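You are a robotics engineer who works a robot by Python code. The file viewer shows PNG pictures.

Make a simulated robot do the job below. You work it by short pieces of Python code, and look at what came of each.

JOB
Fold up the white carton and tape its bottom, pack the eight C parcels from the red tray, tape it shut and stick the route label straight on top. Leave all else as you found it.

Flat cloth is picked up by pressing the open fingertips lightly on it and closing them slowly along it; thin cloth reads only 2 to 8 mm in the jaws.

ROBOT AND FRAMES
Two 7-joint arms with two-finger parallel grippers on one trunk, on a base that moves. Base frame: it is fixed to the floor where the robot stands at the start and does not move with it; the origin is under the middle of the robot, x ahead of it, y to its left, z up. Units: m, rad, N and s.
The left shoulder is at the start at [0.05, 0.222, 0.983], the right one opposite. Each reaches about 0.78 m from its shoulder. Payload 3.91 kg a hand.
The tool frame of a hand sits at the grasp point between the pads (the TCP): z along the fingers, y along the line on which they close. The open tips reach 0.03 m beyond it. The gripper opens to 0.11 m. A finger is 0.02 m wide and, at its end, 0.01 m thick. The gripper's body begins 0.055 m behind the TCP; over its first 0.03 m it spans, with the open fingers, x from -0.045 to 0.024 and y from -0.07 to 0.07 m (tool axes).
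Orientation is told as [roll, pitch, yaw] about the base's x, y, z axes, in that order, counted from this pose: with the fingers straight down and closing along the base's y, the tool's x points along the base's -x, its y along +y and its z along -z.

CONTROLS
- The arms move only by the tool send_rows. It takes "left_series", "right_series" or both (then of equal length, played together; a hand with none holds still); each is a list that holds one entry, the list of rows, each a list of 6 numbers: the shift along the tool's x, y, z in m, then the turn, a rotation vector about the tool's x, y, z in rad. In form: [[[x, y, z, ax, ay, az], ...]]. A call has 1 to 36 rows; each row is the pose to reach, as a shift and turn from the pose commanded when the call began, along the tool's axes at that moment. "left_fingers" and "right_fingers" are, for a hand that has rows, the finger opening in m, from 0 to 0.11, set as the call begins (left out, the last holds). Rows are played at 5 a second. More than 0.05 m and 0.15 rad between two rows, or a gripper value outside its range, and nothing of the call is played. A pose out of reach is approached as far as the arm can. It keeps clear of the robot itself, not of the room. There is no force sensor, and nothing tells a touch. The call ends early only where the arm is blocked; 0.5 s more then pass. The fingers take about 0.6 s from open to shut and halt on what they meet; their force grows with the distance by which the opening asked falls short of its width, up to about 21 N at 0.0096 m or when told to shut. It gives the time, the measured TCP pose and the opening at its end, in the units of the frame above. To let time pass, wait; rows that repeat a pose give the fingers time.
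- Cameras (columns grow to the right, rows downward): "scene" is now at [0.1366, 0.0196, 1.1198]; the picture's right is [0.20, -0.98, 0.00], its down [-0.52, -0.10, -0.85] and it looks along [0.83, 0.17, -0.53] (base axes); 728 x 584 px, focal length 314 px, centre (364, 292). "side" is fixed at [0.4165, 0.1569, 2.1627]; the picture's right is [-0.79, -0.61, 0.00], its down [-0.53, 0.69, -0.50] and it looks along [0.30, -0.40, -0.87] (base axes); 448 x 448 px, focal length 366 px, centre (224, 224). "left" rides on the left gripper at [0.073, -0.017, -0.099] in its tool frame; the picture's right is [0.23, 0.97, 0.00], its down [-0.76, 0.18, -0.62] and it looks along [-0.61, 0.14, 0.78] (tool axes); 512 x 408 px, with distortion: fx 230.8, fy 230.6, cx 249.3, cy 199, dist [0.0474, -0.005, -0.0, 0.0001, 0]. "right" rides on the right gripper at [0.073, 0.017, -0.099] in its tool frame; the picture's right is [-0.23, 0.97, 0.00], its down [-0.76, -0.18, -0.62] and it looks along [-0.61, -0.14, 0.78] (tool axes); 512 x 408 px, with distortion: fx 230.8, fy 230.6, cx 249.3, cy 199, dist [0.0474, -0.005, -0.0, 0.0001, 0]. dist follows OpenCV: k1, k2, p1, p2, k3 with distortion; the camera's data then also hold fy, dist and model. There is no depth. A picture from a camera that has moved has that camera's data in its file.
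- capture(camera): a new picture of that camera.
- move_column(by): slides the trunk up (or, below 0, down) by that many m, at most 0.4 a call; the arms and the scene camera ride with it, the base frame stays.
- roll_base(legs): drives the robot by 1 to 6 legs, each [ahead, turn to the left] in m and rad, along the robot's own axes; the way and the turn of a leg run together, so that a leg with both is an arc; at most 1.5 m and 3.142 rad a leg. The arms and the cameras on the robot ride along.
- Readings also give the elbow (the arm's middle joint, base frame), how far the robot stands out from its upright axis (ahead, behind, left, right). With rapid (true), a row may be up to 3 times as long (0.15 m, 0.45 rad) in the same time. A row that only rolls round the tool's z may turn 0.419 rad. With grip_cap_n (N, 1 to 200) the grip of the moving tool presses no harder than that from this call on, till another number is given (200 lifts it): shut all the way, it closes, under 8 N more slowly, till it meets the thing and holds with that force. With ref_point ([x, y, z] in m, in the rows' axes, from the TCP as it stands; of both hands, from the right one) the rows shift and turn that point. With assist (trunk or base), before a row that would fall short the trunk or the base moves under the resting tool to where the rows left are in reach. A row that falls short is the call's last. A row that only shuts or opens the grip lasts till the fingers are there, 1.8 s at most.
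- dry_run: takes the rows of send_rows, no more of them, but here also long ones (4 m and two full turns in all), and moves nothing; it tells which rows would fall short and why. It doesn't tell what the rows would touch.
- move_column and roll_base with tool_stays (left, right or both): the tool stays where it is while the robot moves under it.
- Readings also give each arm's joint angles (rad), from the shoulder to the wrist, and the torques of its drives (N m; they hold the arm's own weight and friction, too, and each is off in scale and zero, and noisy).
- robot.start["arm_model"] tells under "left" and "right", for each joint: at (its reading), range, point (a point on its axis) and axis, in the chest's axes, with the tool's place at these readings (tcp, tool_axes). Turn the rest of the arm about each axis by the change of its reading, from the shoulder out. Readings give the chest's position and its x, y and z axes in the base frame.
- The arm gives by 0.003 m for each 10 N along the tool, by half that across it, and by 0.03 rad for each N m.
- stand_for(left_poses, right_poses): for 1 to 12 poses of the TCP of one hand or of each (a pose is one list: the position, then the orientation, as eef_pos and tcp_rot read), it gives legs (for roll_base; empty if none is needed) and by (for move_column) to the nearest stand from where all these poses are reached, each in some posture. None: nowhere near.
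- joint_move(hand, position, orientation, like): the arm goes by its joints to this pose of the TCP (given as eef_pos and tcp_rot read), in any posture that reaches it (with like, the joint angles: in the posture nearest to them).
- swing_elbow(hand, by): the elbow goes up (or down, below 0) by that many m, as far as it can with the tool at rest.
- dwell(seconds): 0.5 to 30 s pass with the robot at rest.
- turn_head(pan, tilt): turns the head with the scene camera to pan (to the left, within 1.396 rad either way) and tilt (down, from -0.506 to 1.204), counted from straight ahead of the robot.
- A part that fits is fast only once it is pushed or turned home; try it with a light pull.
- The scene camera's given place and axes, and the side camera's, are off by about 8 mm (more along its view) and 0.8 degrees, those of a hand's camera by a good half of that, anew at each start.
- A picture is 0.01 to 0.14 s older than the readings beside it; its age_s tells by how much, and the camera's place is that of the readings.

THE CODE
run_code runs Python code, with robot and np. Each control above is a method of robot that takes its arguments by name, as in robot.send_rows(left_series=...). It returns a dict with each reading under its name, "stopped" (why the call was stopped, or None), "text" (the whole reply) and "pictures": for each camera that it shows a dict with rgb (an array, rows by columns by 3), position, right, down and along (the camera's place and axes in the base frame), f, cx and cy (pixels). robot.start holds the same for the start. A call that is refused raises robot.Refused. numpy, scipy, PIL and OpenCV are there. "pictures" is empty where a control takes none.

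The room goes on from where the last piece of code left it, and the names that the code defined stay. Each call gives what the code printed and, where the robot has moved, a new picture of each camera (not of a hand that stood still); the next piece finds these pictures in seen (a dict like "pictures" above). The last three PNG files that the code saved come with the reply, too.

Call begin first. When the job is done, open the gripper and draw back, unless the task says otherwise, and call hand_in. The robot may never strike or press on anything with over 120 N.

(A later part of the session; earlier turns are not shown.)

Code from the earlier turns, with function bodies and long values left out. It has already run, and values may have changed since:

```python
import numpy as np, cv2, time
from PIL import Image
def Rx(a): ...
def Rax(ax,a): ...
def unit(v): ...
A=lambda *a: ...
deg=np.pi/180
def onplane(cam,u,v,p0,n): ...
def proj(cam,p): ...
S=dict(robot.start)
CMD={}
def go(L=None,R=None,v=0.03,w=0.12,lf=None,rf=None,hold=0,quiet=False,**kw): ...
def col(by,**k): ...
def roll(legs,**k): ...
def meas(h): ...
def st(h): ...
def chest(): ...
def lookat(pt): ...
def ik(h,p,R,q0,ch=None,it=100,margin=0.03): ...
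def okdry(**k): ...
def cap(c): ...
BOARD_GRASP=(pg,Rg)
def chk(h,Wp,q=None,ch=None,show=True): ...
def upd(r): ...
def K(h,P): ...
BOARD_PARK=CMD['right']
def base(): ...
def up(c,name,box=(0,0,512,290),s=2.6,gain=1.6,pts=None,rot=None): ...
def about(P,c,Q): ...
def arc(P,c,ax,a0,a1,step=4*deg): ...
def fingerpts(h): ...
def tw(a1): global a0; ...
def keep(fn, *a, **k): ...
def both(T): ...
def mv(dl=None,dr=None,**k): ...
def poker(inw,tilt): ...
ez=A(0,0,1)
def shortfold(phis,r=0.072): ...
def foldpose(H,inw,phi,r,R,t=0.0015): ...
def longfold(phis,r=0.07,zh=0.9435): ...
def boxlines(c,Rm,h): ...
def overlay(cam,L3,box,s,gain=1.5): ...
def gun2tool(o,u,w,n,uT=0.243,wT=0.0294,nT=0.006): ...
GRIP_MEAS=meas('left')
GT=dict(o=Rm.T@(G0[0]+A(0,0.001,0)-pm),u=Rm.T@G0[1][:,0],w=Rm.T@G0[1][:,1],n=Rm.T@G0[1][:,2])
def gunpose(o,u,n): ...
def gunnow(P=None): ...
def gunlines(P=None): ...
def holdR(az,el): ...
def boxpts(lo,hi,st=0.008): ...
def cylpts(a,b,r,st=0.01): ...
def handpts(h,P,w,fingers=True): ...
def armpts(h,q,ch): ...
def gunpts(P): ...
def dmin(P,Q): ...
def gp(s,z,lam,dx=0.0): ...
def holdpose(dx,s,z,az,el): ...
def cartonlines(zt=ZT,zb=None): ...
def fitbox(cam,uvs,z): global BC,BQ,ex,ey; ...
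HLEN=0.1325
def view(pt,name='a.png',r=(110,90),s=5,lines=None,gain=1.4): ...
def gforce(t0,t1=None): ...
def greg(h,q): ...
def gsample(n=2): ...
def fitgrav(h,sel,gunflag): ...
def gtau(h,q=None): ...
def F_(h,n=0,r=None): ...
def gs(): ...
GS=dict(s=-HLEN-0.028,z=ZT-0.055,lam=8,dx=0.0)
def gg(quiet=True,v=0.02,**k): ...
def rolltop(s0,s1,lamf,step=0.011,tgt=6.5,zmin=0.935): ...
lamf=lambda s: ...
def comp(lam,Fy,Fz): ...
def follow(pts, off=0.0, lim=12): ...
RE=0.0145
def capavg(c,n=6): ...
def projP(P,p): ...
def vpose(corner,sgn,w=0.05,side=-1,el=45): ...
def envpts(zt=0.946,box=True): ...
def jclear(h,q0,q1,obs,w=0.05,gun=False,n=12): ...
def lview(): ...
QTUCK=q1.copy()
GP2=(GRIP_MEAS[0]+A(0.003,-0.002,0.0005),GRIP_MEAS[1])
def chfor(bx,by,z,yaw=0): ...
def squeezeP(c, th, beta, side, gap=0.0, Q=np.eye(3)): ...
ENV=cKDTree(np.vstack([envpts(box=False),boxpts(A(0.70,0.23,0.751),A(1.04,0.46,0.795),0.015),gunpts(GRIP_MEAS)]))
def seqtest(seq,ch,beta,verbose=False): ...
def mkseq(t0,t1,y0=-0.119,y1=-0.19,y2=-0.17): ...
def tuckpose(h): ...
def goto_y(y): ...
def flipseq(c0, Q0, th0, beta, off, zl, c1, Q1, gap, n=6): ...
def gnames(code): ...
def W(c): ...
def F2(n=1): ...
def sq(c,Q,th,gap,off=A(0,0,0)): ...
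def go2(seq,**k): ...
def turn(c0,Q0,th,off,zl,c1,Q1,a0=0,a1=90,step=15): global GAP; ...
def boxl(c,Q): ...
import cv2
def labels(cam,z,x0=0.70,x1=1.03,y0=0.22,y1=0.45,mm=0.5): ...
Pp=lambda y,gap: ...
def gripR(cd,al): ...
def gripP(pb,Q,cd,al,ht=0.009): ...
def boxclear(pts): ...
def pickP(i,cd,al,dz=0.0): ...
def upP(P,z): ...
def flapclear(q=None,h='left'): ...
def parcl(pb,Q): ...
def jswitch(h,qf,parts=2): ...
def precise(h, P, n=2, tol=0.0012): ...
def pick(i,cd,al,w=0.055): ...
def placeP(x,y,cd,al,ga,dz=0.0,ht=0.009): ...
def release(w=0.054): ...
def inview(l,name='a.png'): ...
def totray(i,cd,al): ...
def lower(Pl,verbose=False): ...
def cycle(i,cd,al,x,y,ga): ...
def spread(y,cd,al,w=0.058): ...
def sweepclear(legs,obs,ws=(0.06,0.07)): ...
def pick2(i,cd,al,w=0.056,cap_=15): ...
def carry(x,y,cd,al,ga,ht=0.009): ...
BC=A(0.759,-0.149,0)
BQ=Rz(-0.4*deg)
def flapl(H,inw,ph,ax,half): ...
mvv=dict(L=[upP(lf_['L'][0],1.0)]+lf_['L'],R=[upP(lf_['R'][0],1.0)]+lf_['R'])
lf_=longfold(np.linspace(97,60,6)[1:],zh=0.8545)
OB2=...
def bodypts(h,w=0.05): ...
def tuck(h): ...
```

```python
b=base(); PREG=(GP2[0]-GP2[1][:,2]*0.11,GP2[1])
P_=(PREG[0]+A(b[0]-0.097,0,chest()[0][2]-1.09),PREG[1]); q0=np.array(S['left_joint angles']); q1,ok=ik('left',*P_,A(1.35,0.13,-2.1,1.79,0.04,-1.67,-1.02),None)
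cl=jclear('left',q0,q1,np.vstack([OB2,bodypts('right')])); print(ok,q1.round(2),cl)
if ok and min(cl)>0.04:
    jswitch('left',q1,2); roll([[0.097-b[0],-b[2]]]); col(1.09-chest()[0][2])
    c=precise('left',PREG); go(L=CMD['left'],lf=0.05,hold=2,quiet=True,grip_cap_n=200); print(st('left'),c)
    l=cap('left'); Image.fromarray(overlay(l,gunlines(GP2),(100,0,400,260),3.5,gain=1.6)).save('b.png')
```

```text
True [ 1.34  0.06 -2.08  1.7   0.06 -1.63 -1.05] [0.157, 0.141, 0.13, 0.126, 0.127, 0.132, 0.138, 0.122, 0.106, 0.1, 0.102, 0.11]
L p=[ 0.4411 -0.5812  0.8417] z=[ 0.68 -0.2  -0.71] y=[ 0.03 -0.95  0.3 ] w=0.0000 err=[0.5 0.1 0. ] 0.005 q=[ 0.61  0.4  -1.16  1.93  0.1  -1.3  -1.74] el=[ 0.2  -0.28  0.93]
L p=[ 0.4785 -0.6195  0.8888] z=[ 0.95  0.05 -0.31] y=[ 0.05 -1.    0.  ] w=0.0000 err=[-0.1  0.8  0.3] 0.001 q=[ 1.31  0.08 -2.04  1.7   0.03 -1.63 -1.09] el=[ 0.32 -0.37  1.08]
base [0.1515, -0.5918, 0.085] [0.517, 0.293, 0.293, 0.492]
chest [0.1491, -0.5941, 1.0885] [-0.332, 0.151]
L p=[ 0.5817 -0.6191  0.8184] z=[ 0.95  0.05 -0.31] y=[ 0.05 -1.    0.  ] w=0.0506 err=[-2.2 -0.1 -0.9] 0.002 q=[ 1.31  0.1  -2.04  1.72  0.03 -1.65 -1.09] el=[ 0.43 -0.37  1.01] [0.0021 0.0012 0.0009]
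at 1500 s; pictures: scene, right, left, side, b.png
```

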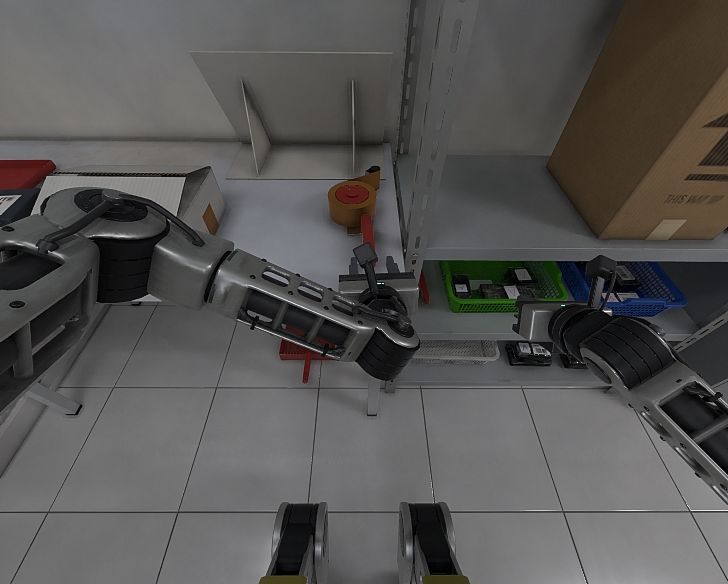

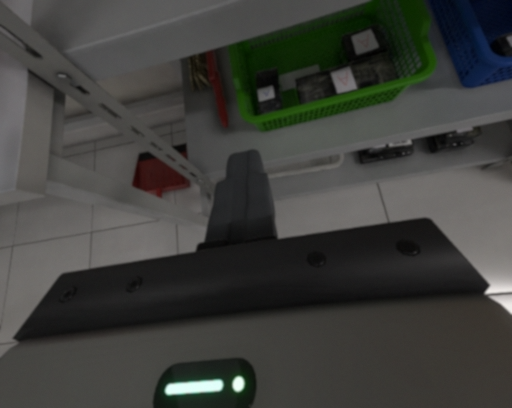

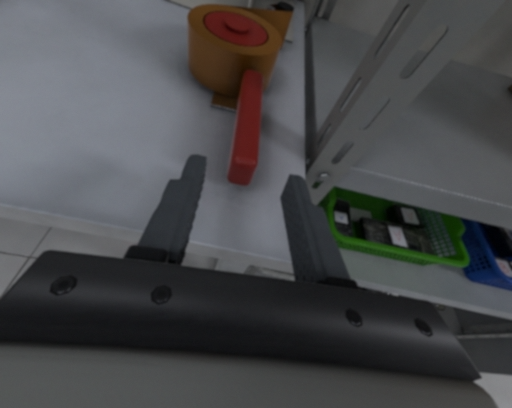

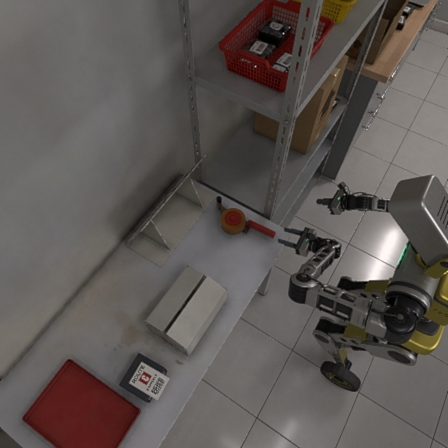

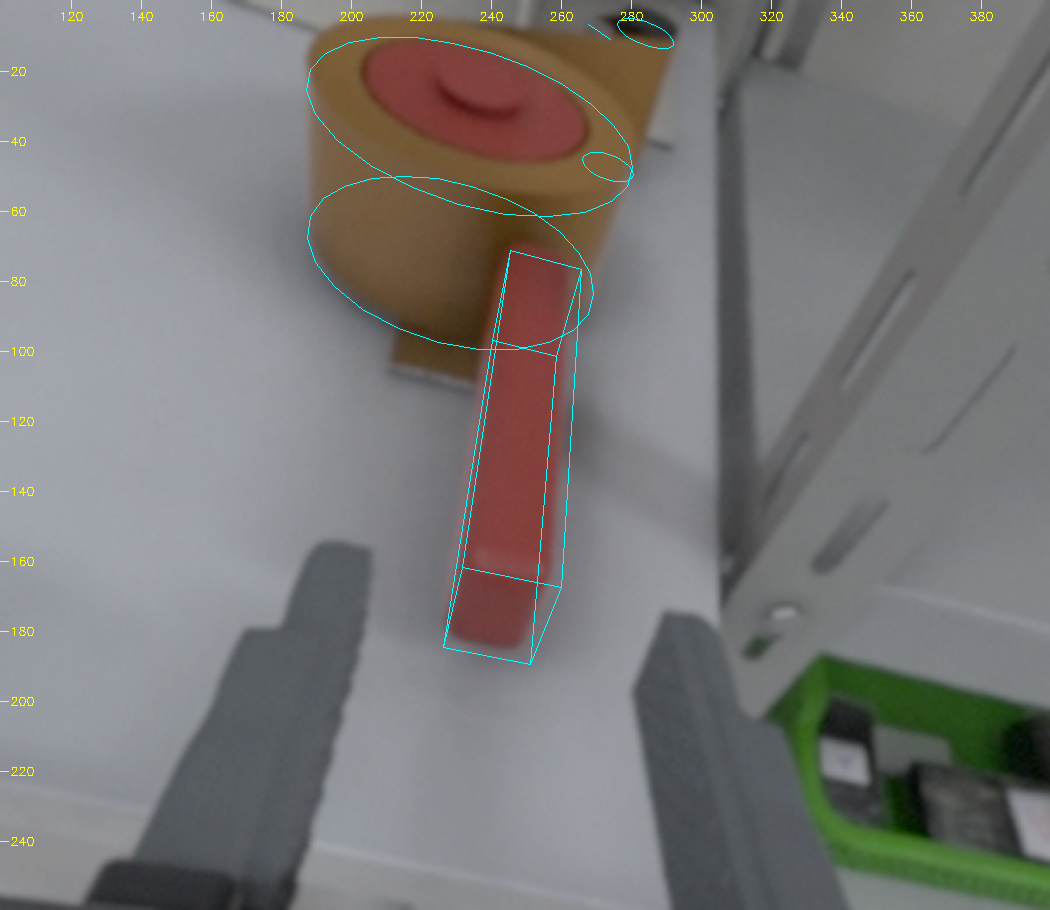

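```python
GP2=(GP2[0]+A(0,0.0015,0),GP2[1])
f0=F_('left',2)
for d_ in (0.06,0.03,0.012,0.0):
    go(L=(GP2[0]+c-GP2[1][:,2]*d_,GP2[1]),v=0.012,quiet=True); e=meas('left')[0]-(GP2[0]-GP2[1][:,2]*d_); F=F_('left',2)-f0; print(d_,np.round(e*1000,1),F.round(1))
    if np.linalg.norm(F)>4: break
    if d_>0: c-=0.6*e
else:
    go(L=CMD['left'],lf=0.0,hold=5,quiet=True); GRIP2=meas('left'); print(st('left')); GUNHELD=True
    l0=cap('left')
    mv(dl=(0,0,0.06),v=0.01,quiet=True); print(F_('left',2)); l1=cap('left')
    Image.fromarray(np.hstack([up(x_,None,box=(150,0,320,170),s=3.5,gain=1.8) for x_ in (l0,l1)])).save('a.png')
```

```text
0.06 [ 1.8  0.9 -0.6] [0. 0. 0.]
0.03 [0.9 0.2 1.4] [-0.8  0.1  0.3]
0.012 [-1.1  0.3 -0.3] [0.  0.1 0. ]
0.0 [ 0.1 -1.  -1.2] [-0.7  0.1  0.2]
L p=[ 0.6862 -0.6145  0.7829] z=[ 0.95  0.05 -0.32] y=[ 0.05 -1.    0.  ] w=0.0219 err=[-1.1 -1.4 -1.8] 0.005 q=[ 1.26  0.05 -2.03  1.26  0.01 -1.26 -1.1 ] el=[ 0.43 -0.39  0.99]
[ 0.3 -0.   0. ]
at 1514 s; pictures: scene, left, side, a.png
```

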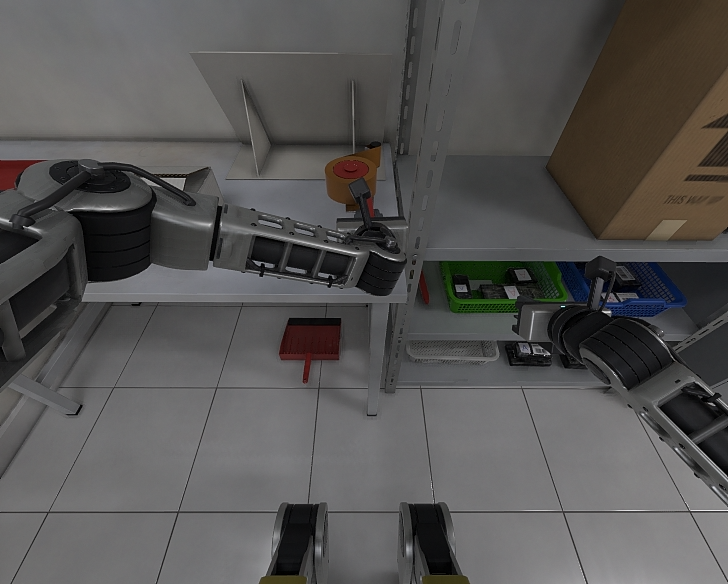

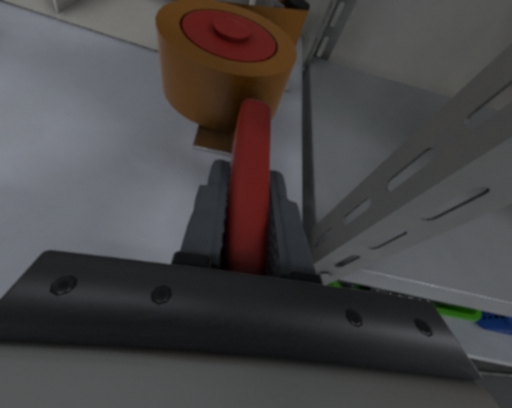

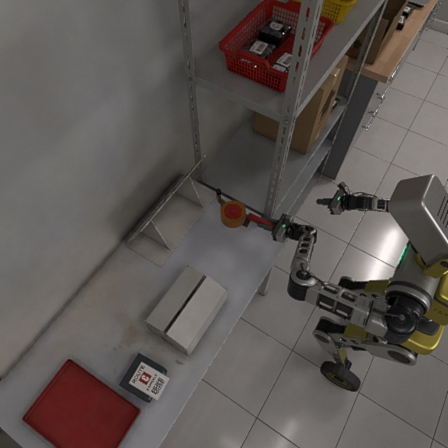

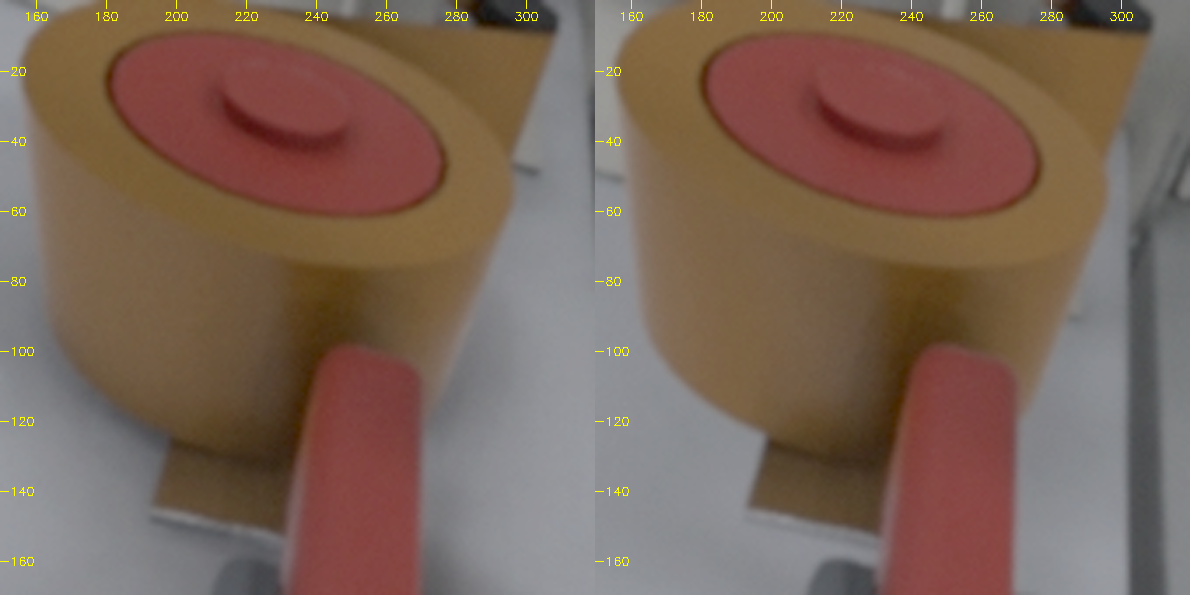

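```python
col(0.145); roll([[-base()[0]-0.005,0]]); b=base()
o_=A(b[0]+0.475,b[1]+0.15,0.90)
Wp=[gunpose(A(b[0]+0.60,b[1]+0.08,0.92),unit(A(-1,0,1)),unit(A(1,0,1))),gunpose(o_,ez,A(1,0,0)),gunpose(o_,ez,A(0,1,0)),gunpose(o_,ez,A(-1,0,0))]
for P_ in Wp:
    if not okdry(L=P_): break
    go(L=P_,v=0.025,w=0.09,quiet=True)
else:
    print(st('left')); print(goto_y(-0.165))
l1=cap('left'); up(l1,'a.png',box=(150,0,320,170),s=3.5,gain=1.8);
```

```text
chest [0.1498, -0.5924, 1.235] [-0.477, 0.006]
base [0.0467, -0.6046, 0.083] [0.622, 0.293, 0.301, 0.492]
L p=[ 0.4621 -0.4865  1.1443] z=[ 0.31  0.   -0.95] y=[-0.  1. -0.] w=0.0219 err=[-1.2  0.6 -0. ] 0.004 q=[ 2.18  0.58 -2.    1.85  1.74 -1.25  1.21] el=[ 0.27 -0.23  1.37]
base [0.0496, -0.6052, 1.635] [0.492, 0.293, 0.437, 0.493]
base [0.017, -0.1586, 1.642] [0.491, 0.293, 0.437, 0.493]
base [0.018, -0.1637, 0.073] [0.492, 0.293, 0.437, 0.493]
[ 0.0037 -0.1646 -0.0143]
at 1542 s; pictures: scene, right, left, side, a.png
```

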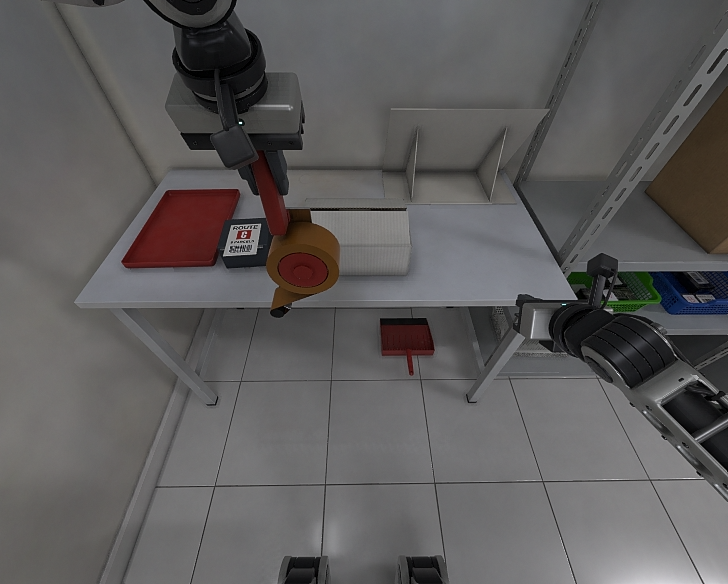

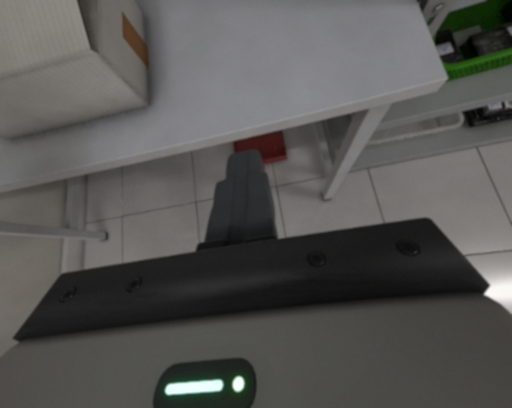

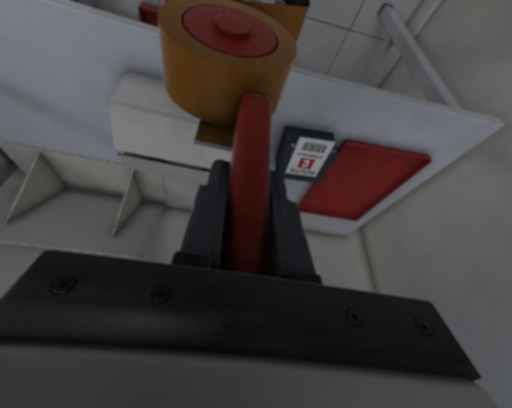

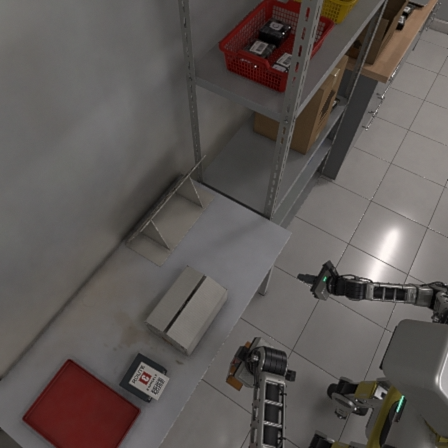

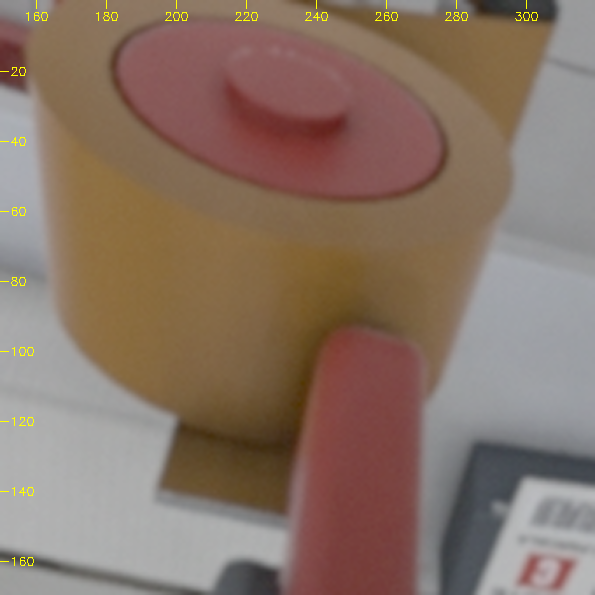

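```python
from scipy.optimize import least_squares
def hubcontour(cam,seed):
    im=cam['rgb'].astype(float); S_=4; big=cv2.resize(im,None,fx=S_,fy=S_,interpolation=cv2.INTER_CUBIC)
    g=(big[...,1]-big[...,2])/(big[...,0]+10); rg=(big[...,0]-big[...,1])/(big[...,0]+10)
    m=((g<0.12)&(rg>0.28)).astype(np.uint8); m=cv2.morphologyEx(m,cv2.MORPH_CLOSE,np.ones((9,9),np.uint8))
    best=None
    for c_ in cv2.findContours(m,cv2.RETR_EXTERNAL,cv2.CHAIN_APPROX_NONE)[0]:
        if cv2.pointPolygonTest(c_,(float(seed[0]*S_),float(seed[1]*S_)),False)>0: best=c_
    h_=cv2.convexHull(best)[:,0].astype(float); return (h_+0.5)/S_-0.5
def circres(cam,pts,c,nn,r):
    P=np.array([onplane(cam,u_,v_,c,nn) for u_,v_ in pts]); return np.linalg.norm(P-c,axis=1)-r
def fitcirc(obs,c0,n0,r=None):
    e1=unit(np.cross(n0,A(0.3,0.5,0.8))); e2=np.cross(n0,e1)
    def f(x): return np.concatenate([circres(cm,p_,c0+x[:3],unit(n0+x[3]*e1+x[4]*e2),r or x[5]) for cm,p_ in obs]+([[x[5]-0.03]] if r else []))
    s_=least_squares(f,A(0,0,0,0,0,0.036),loss='soft_l1',f_scale=0.0005); x=s_.x
    return c0+x[:3],unit(n0+x[3]*e1+x[4]*e2),r or x[5],np.sqrt(np.mean(s_.fun**2))
def hubfit(r=None,show=True):
    o,u,w,n=gunnow(); c0=o+u*0.106+w*0.058+n*0.026
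    l=capavg('left',3); sc=capavg('scene',3); obs=[(cm,hubcontour(cm,proj(cm,c0))) for cm in (l,sc)]
    c_,n_,r_,e_=fitcirc(obs,c0,n,r); d=c_-o
    print('hub uwn',np.round([d@u,d@w,d@n],4),'tilt about w (deg)',round(np.degrees(n_@u),2),'about u',round(np.degrees(n_@w),2),'r',round(r_,4),'rms',round(e_,5)); return c_,n_,r_,l,sc
lookat(gunnow()[0]+ez*0.1)
c_,n_,r_,l,sc=hubfit()
# same in the picture taken at the grip, gun flat on the table
o0,u0,w0,n0=gunnow(GRIP2); p0=hubcontour(l0,proj(l0,o0+u0*0.106+w0*0.058+n0*0.026)); c0_,nn0,_,e0=fitcirc([(l0,p0)],o0+u0*0.106+w0*0.058+n0*0.026,n0,r_)
d=c0_-o0; print('at grip',np.round([d@u0,d@w0,d@n0],4),round(np.degrees(nn0@u0),2),round(np.degrees(nn0@w0),2),nn0,c0_,e0)
view(gunnow()[0]+ez*0.08,'a.png',r=(70,80),s=6,lines=gunlines(),gain=1.6);
```

```text
hub uwn [0.0976 0.0575 0.0273] tilt about w (deg) 0.48 about u 0.14 r 0.0367 rms 0.00049
at grip [0.1002 0.06   0.0265] -0.02 0.14 [0.0042 0.0024 1.    ] [ 0.8289 -0.5787  0.8033] 0.00010509613625420503
at 1543 s; pictures: scene, side, a.png
```

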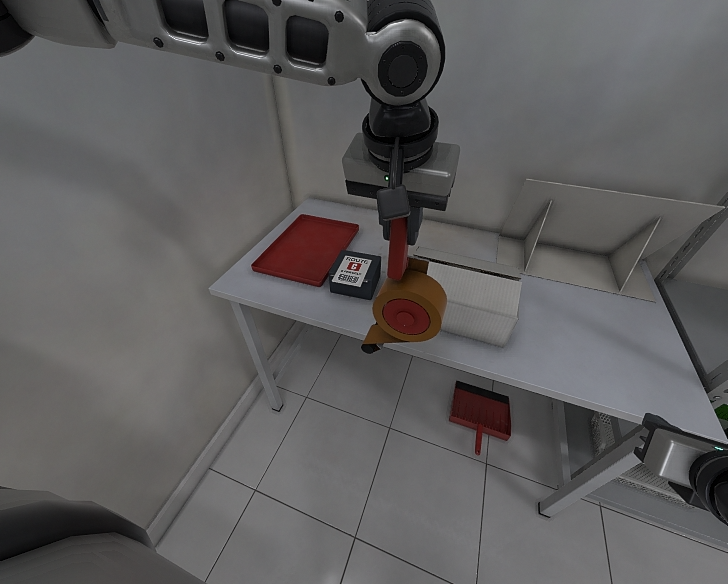

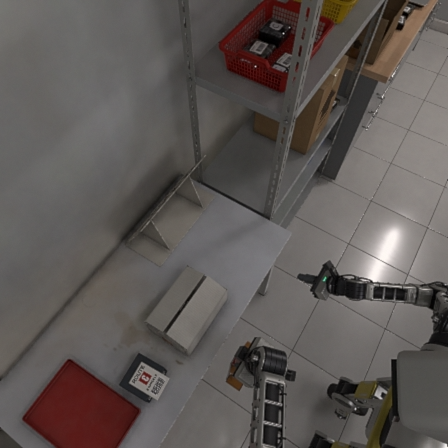

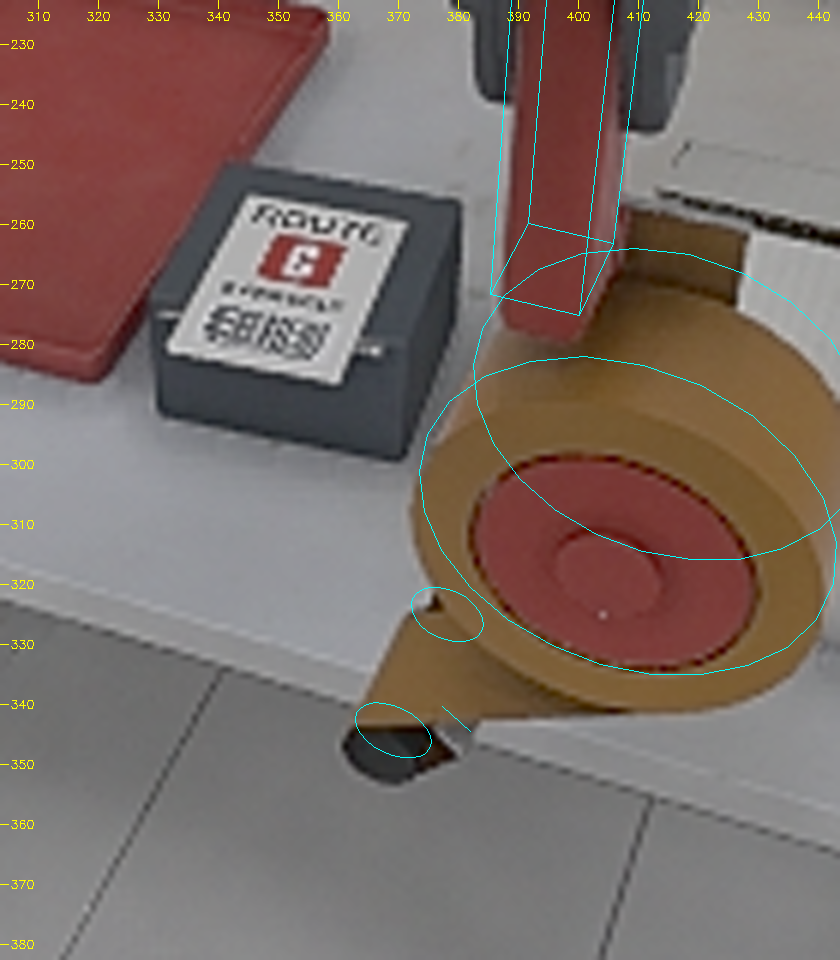

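```python
GT_OLD={k_:v_.copy() for k_,v_ in GT.items()}
Rg_=Rax(GT['w'],0.0); 
for sg in (1,-1):
    Rg_=Rax(GT_OLD['w'],sg*0.6*deg)
    if (Rg_@GT_OLD['n'])@GT_OLD['u']>0: break
GT['u']=Rg_@GT_OLD['u']; GT['n']=Rg_@GT_OLD['n']; GT['o']=GT_OLD['o']+GT_OLD['n']*0.0035-GT_OLD['u']*0.0037
b=base(); go(L=gunpose(A(b[0]+0.475,b[1]+0.13,0.97),ez,A(-1,0,0)),v=0.02,w=0.08,quiet=True)
cl,end=sweepclear([[0.29-b[0],-b[2]]],OB2); print(cl,end,gunnow()[0])
roll([[0.29-b[0],-b[2]]]); print(base())
ZT=0.855; lookat(BC+A(0,-0.06,0.86))
H1=holdpose(0,0.04,ZT,22,35); H2=holdpose(-0.066,0.0,ZT,0,35)
ch_=(chest()[0]*A(1,1,0)+A(0,0,1.147),chest()[1])
qr=chk('right',[upP(H1,0.93),H1],q=A(0.36,0.08,-0.93,1.92,-0.25,-1.27,-2.47),ch=ch_); qr2=chk('right',[upP(H1,0.91),upP(H2,0.91),H2],q=qr,ch=ch_)
q=np.array(S['left_joint angles'])
for s,z,lam in [(-0.02,0.92,5),(-0.165,0.92,8),(-0.15,0.803,8),(-0.14,0.87,8),(-0.08,0.868,8),(0,0.868,30),(0.06,0.868,43),(0.12,0.868,55),(0.147,0.81,55),(0.149,0.81,29)]:
    P_=gp(s,z,lam); q=chk('left',[P_],q=q,ch=ch_); Gp=np.vstack([gunpts(P_),handpts('left',P_,0.022),armpts('left',q,ch_)])
    Hh,qq=(H1,qr) if s<-0.07 else (H2,qr2)
    print('      ',dmin(Gp,np.vstack([handpts('right',Hh,0.08),armpts('right',qq,ch_)])),round(float(ENV.query(Gp)[0].min()),3))
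view(gunnow()[0]+ez*0.04,'a.png',r=(70,80),s=6,lines=gunlines(),gain=1.6);
```

```text
[0.101] [ 0.29  -0.167  0.   ] [ 0.4761 -0.0368  0.969 ]
base [0.3006, -0.138, 0.083] [0.491, 0.293, 0.417, 0.494]
[ 0.2874 -0.1637 -0.0043]
True [ 0.742 -0.116  0.93 ] [ 0.46  0.06 -0.87  1.99 -0.11 -1.41 -2.57] [ 0.48 -0.39  0.88]
True [ 0.742 -0.116  0.88 ] [ 0.38  0.1  -0.9   1.91 -0.16 -1.25 -2.52] [ 0.46 -0.4   0.88]
True [ 0.742 -0.116  0.91 ] [ 0.42  0.07 -0.89  1.96 -0.13 -1.34 -2.55] [ 0.47 -0.39  0.88]
True [ 0.674 -0.148  0.91 ] [ 0.24 -0.   -1.01  2.1  -0.6  -1.66 -2.32] [ 0.42 -0.37  0.86]
True [ 0.674 -0.148  0.88 ] [ 0.21  0.04 -1.03  2.05 -0.61 -1.58 -2.25] [ 0.41 -0.38  0.86]
True [ 0.754 -0.178  1.17 ] [ 2.25  0.19 -1.8   1.44  1.97 -1.39  1.21] [0.57 0.1  1.33]
       0.05 0.157
True [ 0.753 -0.31   1.17 ] [ 2.2  -0.22 -1.76  0.99  2.   -1.4   1.21] [ 0.57 -0.03  1.31]
       0.099 0.157
True [ 0.753 -0.295  1.053] [ 2.07 -0.14 -1.91  1.29  1.87 -1.15  1.4 ] [ 0.6  -0.    1.28]
       0.067 0.04
True [ 0.753 -0.285  1.12 ] [ 2.16 -0.11 -1.82  1.23  1.95 -1.27  1.31] [0.58 0.01 1.3 ]
       0.078 0.107
True [ 0.754 -0.225  1.118] [ 2.18  0.09 -1.85  1.45  1.93 -1.24  1.32] [0.58 0.07 1.31]
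       0.028 0.105
True [ 0.755 -0.052  1.098] [ 2.08  0.85 -1.85  1.89  1.91 -0.96  1.08] [0.52 0.27 1.25]
       0.041 0.105
True [0.756 0.058 1.07 ] [ 1.92  1.22 -1.81  1.85  2.15 -0.93  0.61] [0.45 0.33 1.18]
       0.03 0.105
True [0.757 0.157 1.035] [ 1.73  1.38 -1.78  1.6   2.53 -1.03  0.09] [0.41 0.35 1.15]
       0.065 0.084
True [0.757 0.184 0.977] [ 1.6   1.37 -1.82  1.5   2.63 -1.02 -0.13] [0.42 0.35 1.14]
       0.103 0.031
True [0.756 0.093 1.042] [ 1.94  1.22 -1.85  1.85  1.93 -1.05  0.65] [0.45 0.33 1.19]
       0.067 0.047
at 1548 s; pictures: scene, right, left, side, a.png
```

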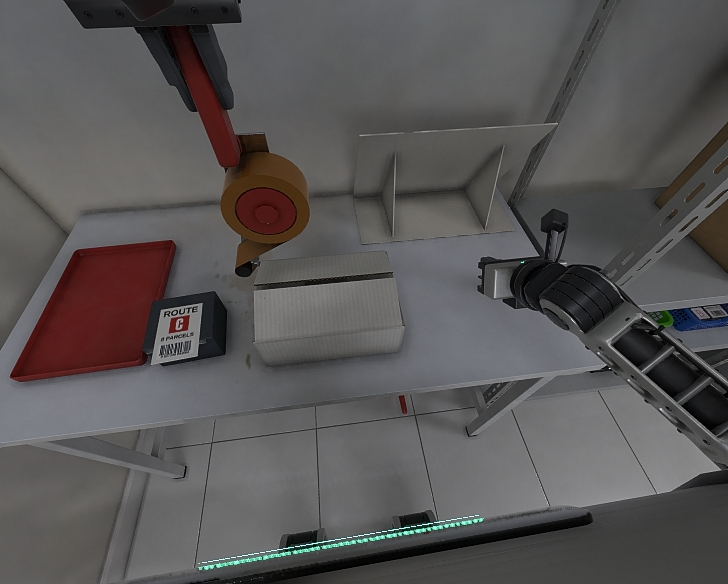

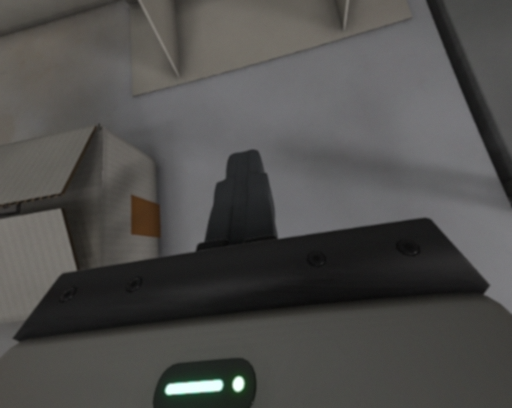

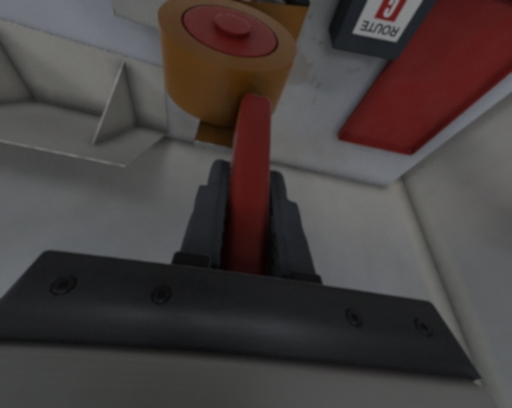

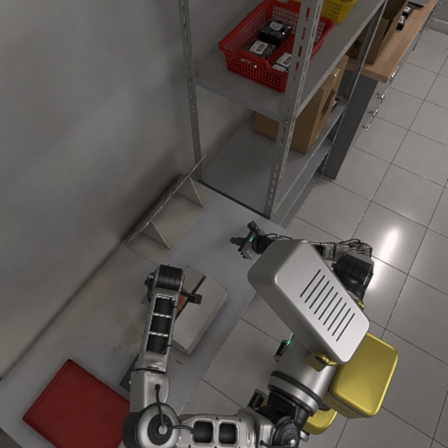

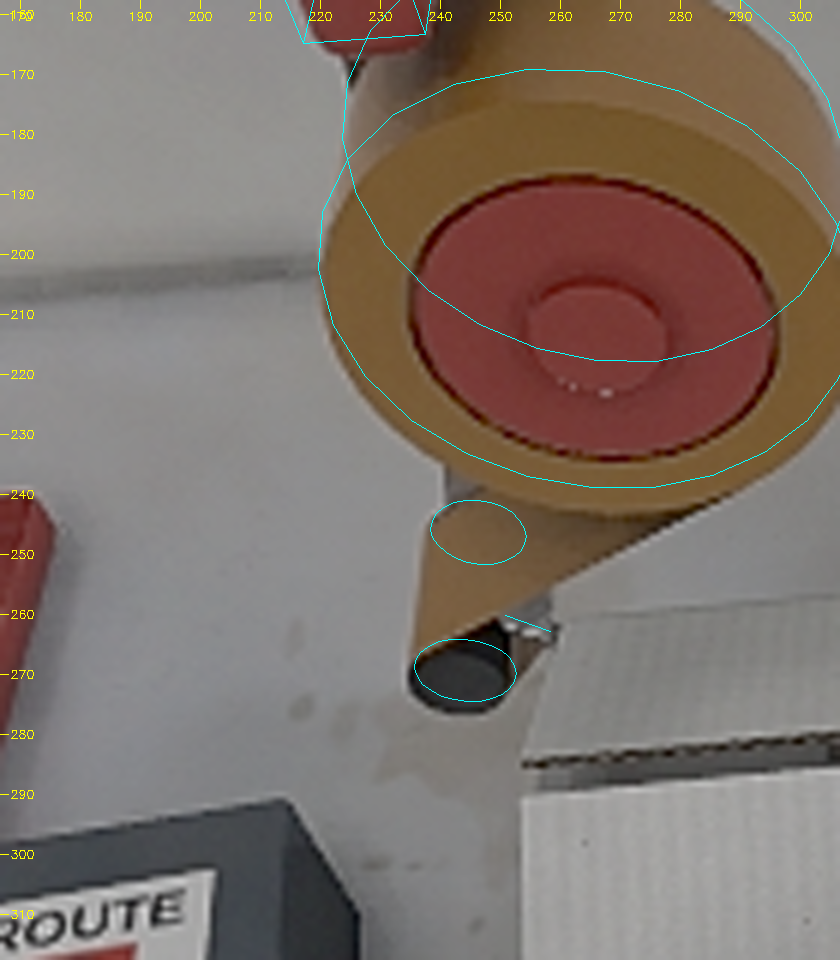

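```python
import inspect
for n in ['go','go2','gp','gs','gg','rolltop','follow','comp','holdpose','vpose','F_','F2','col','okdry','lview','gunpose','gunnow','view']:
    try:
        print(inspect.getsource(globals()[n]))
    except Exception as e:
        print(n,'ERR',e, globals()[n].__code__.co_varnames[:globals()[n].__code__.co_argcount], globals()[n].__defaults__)
print(BOARD_GRASP,BOARD_PARK)
print(GS,RE,BC,ZT,HLEN)
st()
```

```text
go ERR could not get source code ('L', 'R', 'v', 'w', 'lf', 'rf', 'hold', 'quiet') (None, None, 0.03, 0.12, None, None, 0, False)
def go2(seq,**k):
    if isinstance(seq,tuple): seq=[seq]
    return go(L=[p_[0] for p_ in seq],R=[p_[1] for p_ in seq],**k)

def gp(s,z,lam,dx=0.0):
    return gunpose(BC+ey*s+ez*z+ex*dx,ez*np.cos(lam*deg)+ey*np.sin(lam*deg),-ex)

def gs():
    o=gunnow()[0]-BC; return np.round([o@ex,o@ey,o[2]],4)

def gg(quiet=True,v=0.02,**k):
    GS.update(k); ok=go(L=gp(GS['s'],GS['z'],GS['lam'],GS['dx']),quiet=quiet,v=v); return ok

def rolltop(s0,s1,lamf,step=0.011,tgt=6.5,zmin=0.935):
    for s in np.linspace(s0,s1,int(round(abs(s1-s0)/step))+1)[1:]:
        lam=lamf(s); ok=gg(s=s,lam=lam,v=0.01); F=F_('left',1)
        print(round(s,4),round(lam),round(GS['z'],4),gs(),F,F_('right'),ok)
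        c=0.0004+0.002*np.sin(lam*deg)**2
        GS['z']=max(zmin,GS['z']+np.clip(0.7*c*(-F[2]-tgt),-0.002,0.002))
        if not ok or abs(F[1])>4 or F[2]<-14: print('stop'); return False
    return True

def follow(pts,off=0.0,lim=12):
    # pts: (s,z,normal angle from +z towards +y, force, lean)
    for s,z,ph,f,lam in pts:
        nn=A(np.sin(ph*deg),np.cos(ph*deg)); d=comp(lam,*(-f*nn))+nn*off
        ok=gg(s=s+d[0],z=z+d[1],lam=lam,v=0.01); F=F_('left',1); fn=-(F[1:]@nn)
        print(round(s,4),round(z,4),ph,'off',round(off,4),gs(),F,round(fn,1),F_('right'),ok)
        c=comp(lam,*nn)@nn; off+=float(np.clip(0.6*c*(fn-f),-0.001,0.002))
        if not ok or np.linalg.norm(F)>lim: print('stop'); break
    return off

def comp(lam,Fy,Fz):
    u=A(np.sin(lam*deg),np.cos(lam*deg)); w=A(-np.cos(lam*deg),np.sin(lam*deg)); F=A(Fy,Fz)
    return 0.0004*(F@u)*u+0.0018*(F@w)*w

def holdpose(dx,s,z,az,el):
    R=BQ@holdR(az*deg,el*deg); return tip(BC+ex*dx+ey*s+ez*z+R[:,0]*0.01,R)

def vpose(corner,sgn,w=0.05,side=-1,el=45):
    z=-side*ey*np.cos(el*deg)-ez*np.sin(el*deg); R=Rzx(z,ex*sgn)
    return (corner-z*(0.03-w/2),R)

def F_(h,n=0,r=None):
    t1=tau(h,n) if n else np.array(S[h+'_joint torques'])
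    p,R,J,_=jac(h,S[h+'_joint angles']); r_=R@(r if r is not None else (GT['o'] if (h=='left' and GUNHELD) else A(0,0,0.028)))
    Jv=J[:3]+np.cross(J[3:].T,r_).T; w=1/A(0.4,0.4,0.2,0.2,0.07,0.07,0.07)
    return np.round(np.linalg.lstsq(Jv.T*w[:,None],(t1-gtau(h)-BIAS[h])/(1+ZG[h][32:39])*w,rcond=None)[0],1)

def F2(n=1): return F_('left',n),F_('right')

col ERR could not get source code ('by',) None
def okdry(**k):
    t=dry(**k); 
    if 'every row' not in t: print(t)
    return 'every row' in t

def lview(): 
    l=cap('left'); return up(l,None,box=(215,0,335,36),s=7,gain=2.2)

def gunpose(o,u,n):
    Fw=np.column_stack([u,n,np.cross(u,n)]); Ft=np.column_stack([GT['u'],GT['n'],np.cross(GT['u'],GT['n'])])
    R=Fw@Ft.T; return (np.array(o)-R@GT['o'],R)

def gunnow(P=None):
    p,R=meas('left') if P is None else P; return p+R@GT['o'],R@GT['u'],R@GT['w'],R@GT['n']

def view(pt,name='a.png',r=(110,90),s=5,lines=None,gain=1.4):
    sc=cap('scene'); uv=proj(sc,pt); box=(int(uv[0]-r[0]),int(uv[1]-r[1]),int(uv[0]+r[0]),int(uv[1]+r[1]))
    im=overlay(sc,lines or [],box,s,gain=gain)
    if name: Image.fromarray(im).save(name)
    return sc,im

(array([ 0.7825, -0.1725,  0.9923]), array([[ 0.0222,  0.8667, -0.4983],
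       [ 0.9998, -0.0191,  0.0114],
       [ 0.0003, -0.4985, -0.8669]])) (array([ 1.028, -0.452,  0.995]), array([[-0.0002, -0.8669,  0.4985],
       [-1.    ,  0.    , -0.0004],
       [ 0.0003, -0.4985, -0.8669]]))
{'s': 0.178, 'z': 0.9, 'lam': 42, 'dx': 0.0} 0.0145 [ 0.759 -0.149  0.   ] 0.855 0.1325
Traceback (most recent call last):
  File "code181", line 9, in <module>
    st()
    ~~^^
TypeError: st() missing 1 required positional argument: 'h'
at 1548 s; pictures: none, as the robot has not moved
```

```python
print(meas('left'),meas('right')); print(gunnow()); print(chest(),base()); print(F2())
print(H1,H2)
print(GT)
sc=cap('scene'); Image.fromarray(sc['rgb']).resize((1456,1168),Image.LANCZOS).save('a.png')
l=cap('left'); Image.fromarray(l['rgb']).resize((1024,816),Image.LANCZOS).save('b.png')
sd=cap('side'); Image.fromarray(sd['rgb']).resize((1344,1344),Image.LANCZOS).save('c.png')
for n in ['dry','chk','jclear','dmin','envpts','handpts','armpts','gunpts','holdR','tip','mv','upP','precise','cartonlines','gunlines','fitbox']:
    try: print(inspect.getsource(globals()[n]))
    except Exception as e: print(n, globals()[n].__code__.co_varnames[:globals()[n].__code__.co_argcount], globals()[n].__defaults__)
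```

```text
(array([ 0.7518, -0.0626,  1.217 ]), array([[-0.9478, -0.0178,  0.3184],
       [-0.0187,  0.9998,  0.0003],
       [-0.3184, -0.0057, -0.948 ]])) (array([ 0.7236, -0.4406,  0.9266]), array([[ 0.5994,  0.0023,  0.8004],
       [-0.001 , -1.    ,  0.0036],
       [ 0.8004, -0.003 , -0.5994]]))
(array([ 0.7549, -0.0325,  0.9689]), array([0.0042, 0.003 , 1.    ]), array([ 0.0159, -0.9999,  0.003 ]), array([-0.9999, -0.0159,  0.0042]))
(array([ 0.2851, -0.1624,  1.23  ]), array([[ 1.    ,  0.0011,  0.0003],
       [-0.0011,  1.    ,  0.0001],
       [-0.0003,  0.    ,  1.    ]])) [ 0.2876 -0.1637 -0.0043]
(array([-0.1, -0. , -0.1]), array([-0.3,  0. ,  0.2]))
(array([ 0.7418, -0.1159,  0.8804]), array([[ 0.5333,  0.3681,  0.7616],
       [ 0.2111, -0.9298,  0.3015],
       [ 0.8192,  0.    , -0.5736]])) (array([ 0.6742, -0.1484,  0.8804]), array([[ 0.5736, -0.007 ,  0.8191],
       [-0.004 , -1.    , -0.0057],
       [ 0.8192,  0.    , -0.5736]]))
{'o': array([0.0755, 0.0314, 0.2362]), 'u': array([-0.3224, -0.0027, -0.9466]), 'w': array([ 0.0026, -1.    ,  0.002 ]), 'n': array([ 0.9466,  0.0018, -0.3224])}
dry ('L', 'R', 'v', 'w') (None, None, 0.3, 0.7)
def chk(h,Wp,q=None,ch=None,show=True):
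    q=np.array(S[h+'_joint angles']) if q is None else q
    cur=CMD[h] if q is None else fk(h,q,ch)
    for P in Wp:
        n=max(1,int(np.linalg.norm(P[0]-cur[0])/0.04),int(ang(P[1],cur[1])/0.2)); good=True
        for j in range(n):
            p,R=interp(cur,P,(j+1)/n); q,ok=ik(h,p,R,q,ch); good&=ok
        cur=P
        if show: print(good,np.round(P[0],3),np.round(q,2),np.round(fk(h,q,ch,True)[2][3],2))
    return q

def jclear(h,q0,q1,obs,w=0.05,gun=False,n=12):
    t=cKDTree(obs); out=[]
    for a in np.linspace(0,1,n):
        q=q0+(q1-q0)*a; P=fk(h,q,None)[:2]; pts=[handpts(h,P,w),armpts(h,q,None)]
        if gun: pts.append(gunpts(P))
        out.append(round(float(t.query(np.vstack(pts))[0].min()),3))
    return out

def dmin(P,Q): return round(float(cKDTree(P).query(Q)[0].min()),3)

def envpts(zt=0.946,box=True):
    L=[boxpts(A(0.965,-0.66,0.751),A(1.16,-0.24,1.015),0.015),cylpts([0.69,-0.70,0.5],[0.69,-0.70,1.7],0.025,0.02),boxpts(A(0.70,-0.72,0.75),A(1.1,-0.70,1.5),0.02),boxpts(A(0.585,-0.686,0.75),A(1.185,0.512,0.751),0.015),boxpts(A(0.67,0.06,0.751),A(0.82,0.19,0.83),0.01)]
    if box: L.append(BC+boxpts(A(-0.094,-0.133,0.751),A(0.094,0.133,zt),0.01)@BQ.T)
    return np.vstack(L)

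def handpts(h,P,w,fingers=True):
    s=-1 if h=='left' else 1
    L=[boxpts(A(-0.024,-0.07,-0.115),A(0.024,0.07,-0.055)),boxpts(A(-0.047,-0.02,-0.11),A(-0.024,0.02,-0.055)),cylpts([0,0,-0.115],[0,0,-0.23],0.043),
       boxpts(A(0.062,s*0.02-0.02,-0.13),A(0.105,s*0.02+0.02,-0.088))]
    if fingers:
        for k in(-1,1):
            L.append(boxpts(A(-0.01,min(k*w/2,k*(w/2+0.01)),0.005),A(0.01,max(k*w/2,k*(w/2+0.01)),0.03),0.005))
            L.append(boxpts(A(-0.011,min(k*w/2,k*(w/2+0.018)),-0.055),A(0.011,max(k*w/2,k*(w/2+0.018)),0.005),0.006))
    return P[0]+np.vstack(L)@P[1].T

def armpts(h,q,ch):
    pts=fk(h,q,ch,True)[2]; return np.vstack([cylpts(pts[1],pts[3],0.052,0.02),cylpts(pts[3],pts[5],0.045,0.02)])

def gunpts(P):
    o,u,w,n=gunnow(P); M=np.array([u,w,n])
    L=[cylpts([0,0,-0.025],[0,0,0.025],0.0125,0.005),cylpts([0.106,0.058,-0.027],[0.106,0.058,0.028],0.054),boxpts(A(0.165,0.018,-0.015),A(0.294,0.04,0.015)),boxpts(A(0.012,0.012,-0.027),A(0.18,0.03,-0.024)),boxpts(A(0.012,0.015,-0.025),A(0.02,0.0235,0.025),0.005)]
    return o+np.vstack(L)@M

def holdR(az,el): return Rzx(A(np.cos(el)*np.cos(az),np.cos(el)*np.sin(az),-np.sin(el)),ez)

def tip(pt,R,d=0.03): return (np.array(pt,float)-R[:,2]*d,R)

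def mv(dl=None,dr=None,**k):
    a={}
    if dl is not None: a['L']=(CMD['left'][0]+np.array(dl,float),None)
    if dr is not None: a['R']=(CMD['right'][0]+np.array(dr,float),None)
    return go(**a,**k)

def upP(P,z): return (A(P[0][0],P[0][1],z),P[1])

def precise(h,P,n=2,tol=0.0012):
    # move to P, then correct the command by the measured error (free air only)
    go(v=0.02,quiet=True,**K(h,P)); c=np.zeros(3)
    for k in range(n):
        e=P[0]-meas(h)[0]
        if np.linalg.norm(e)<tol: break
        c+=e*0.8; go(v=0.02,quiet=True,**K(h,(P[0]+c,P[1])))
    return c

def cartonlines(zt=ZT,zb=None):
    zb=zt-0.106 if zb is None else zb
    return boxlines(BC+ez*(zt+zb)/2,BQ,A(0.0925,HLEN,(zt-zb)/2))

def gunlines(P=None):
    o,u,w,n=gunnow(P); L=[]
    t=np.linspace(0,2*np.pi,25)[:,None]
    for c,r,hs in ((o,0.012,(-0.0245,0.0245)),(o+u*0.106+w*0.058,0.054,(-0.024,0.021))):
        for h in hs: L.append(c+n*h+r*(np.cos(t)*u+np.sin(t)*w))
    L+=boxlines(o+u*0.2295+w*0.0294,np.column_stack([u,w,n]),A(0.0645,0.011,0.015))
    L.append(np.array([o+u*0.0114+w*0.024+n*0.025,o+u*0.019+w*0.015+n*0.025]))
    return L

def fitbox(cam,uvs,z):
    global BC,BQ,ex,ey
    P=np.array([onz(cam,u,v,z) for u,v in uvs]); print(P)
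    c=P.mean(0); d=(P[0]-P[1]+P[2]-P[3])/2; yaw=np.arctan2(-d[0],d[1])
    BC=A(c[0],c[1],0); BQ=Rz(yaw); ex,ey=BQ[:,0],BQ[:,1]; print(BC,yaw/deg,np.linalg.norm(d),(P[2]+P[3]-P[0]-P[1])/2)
at 1549 s; pictures: scene, side, a.png, b.png, c.png
```

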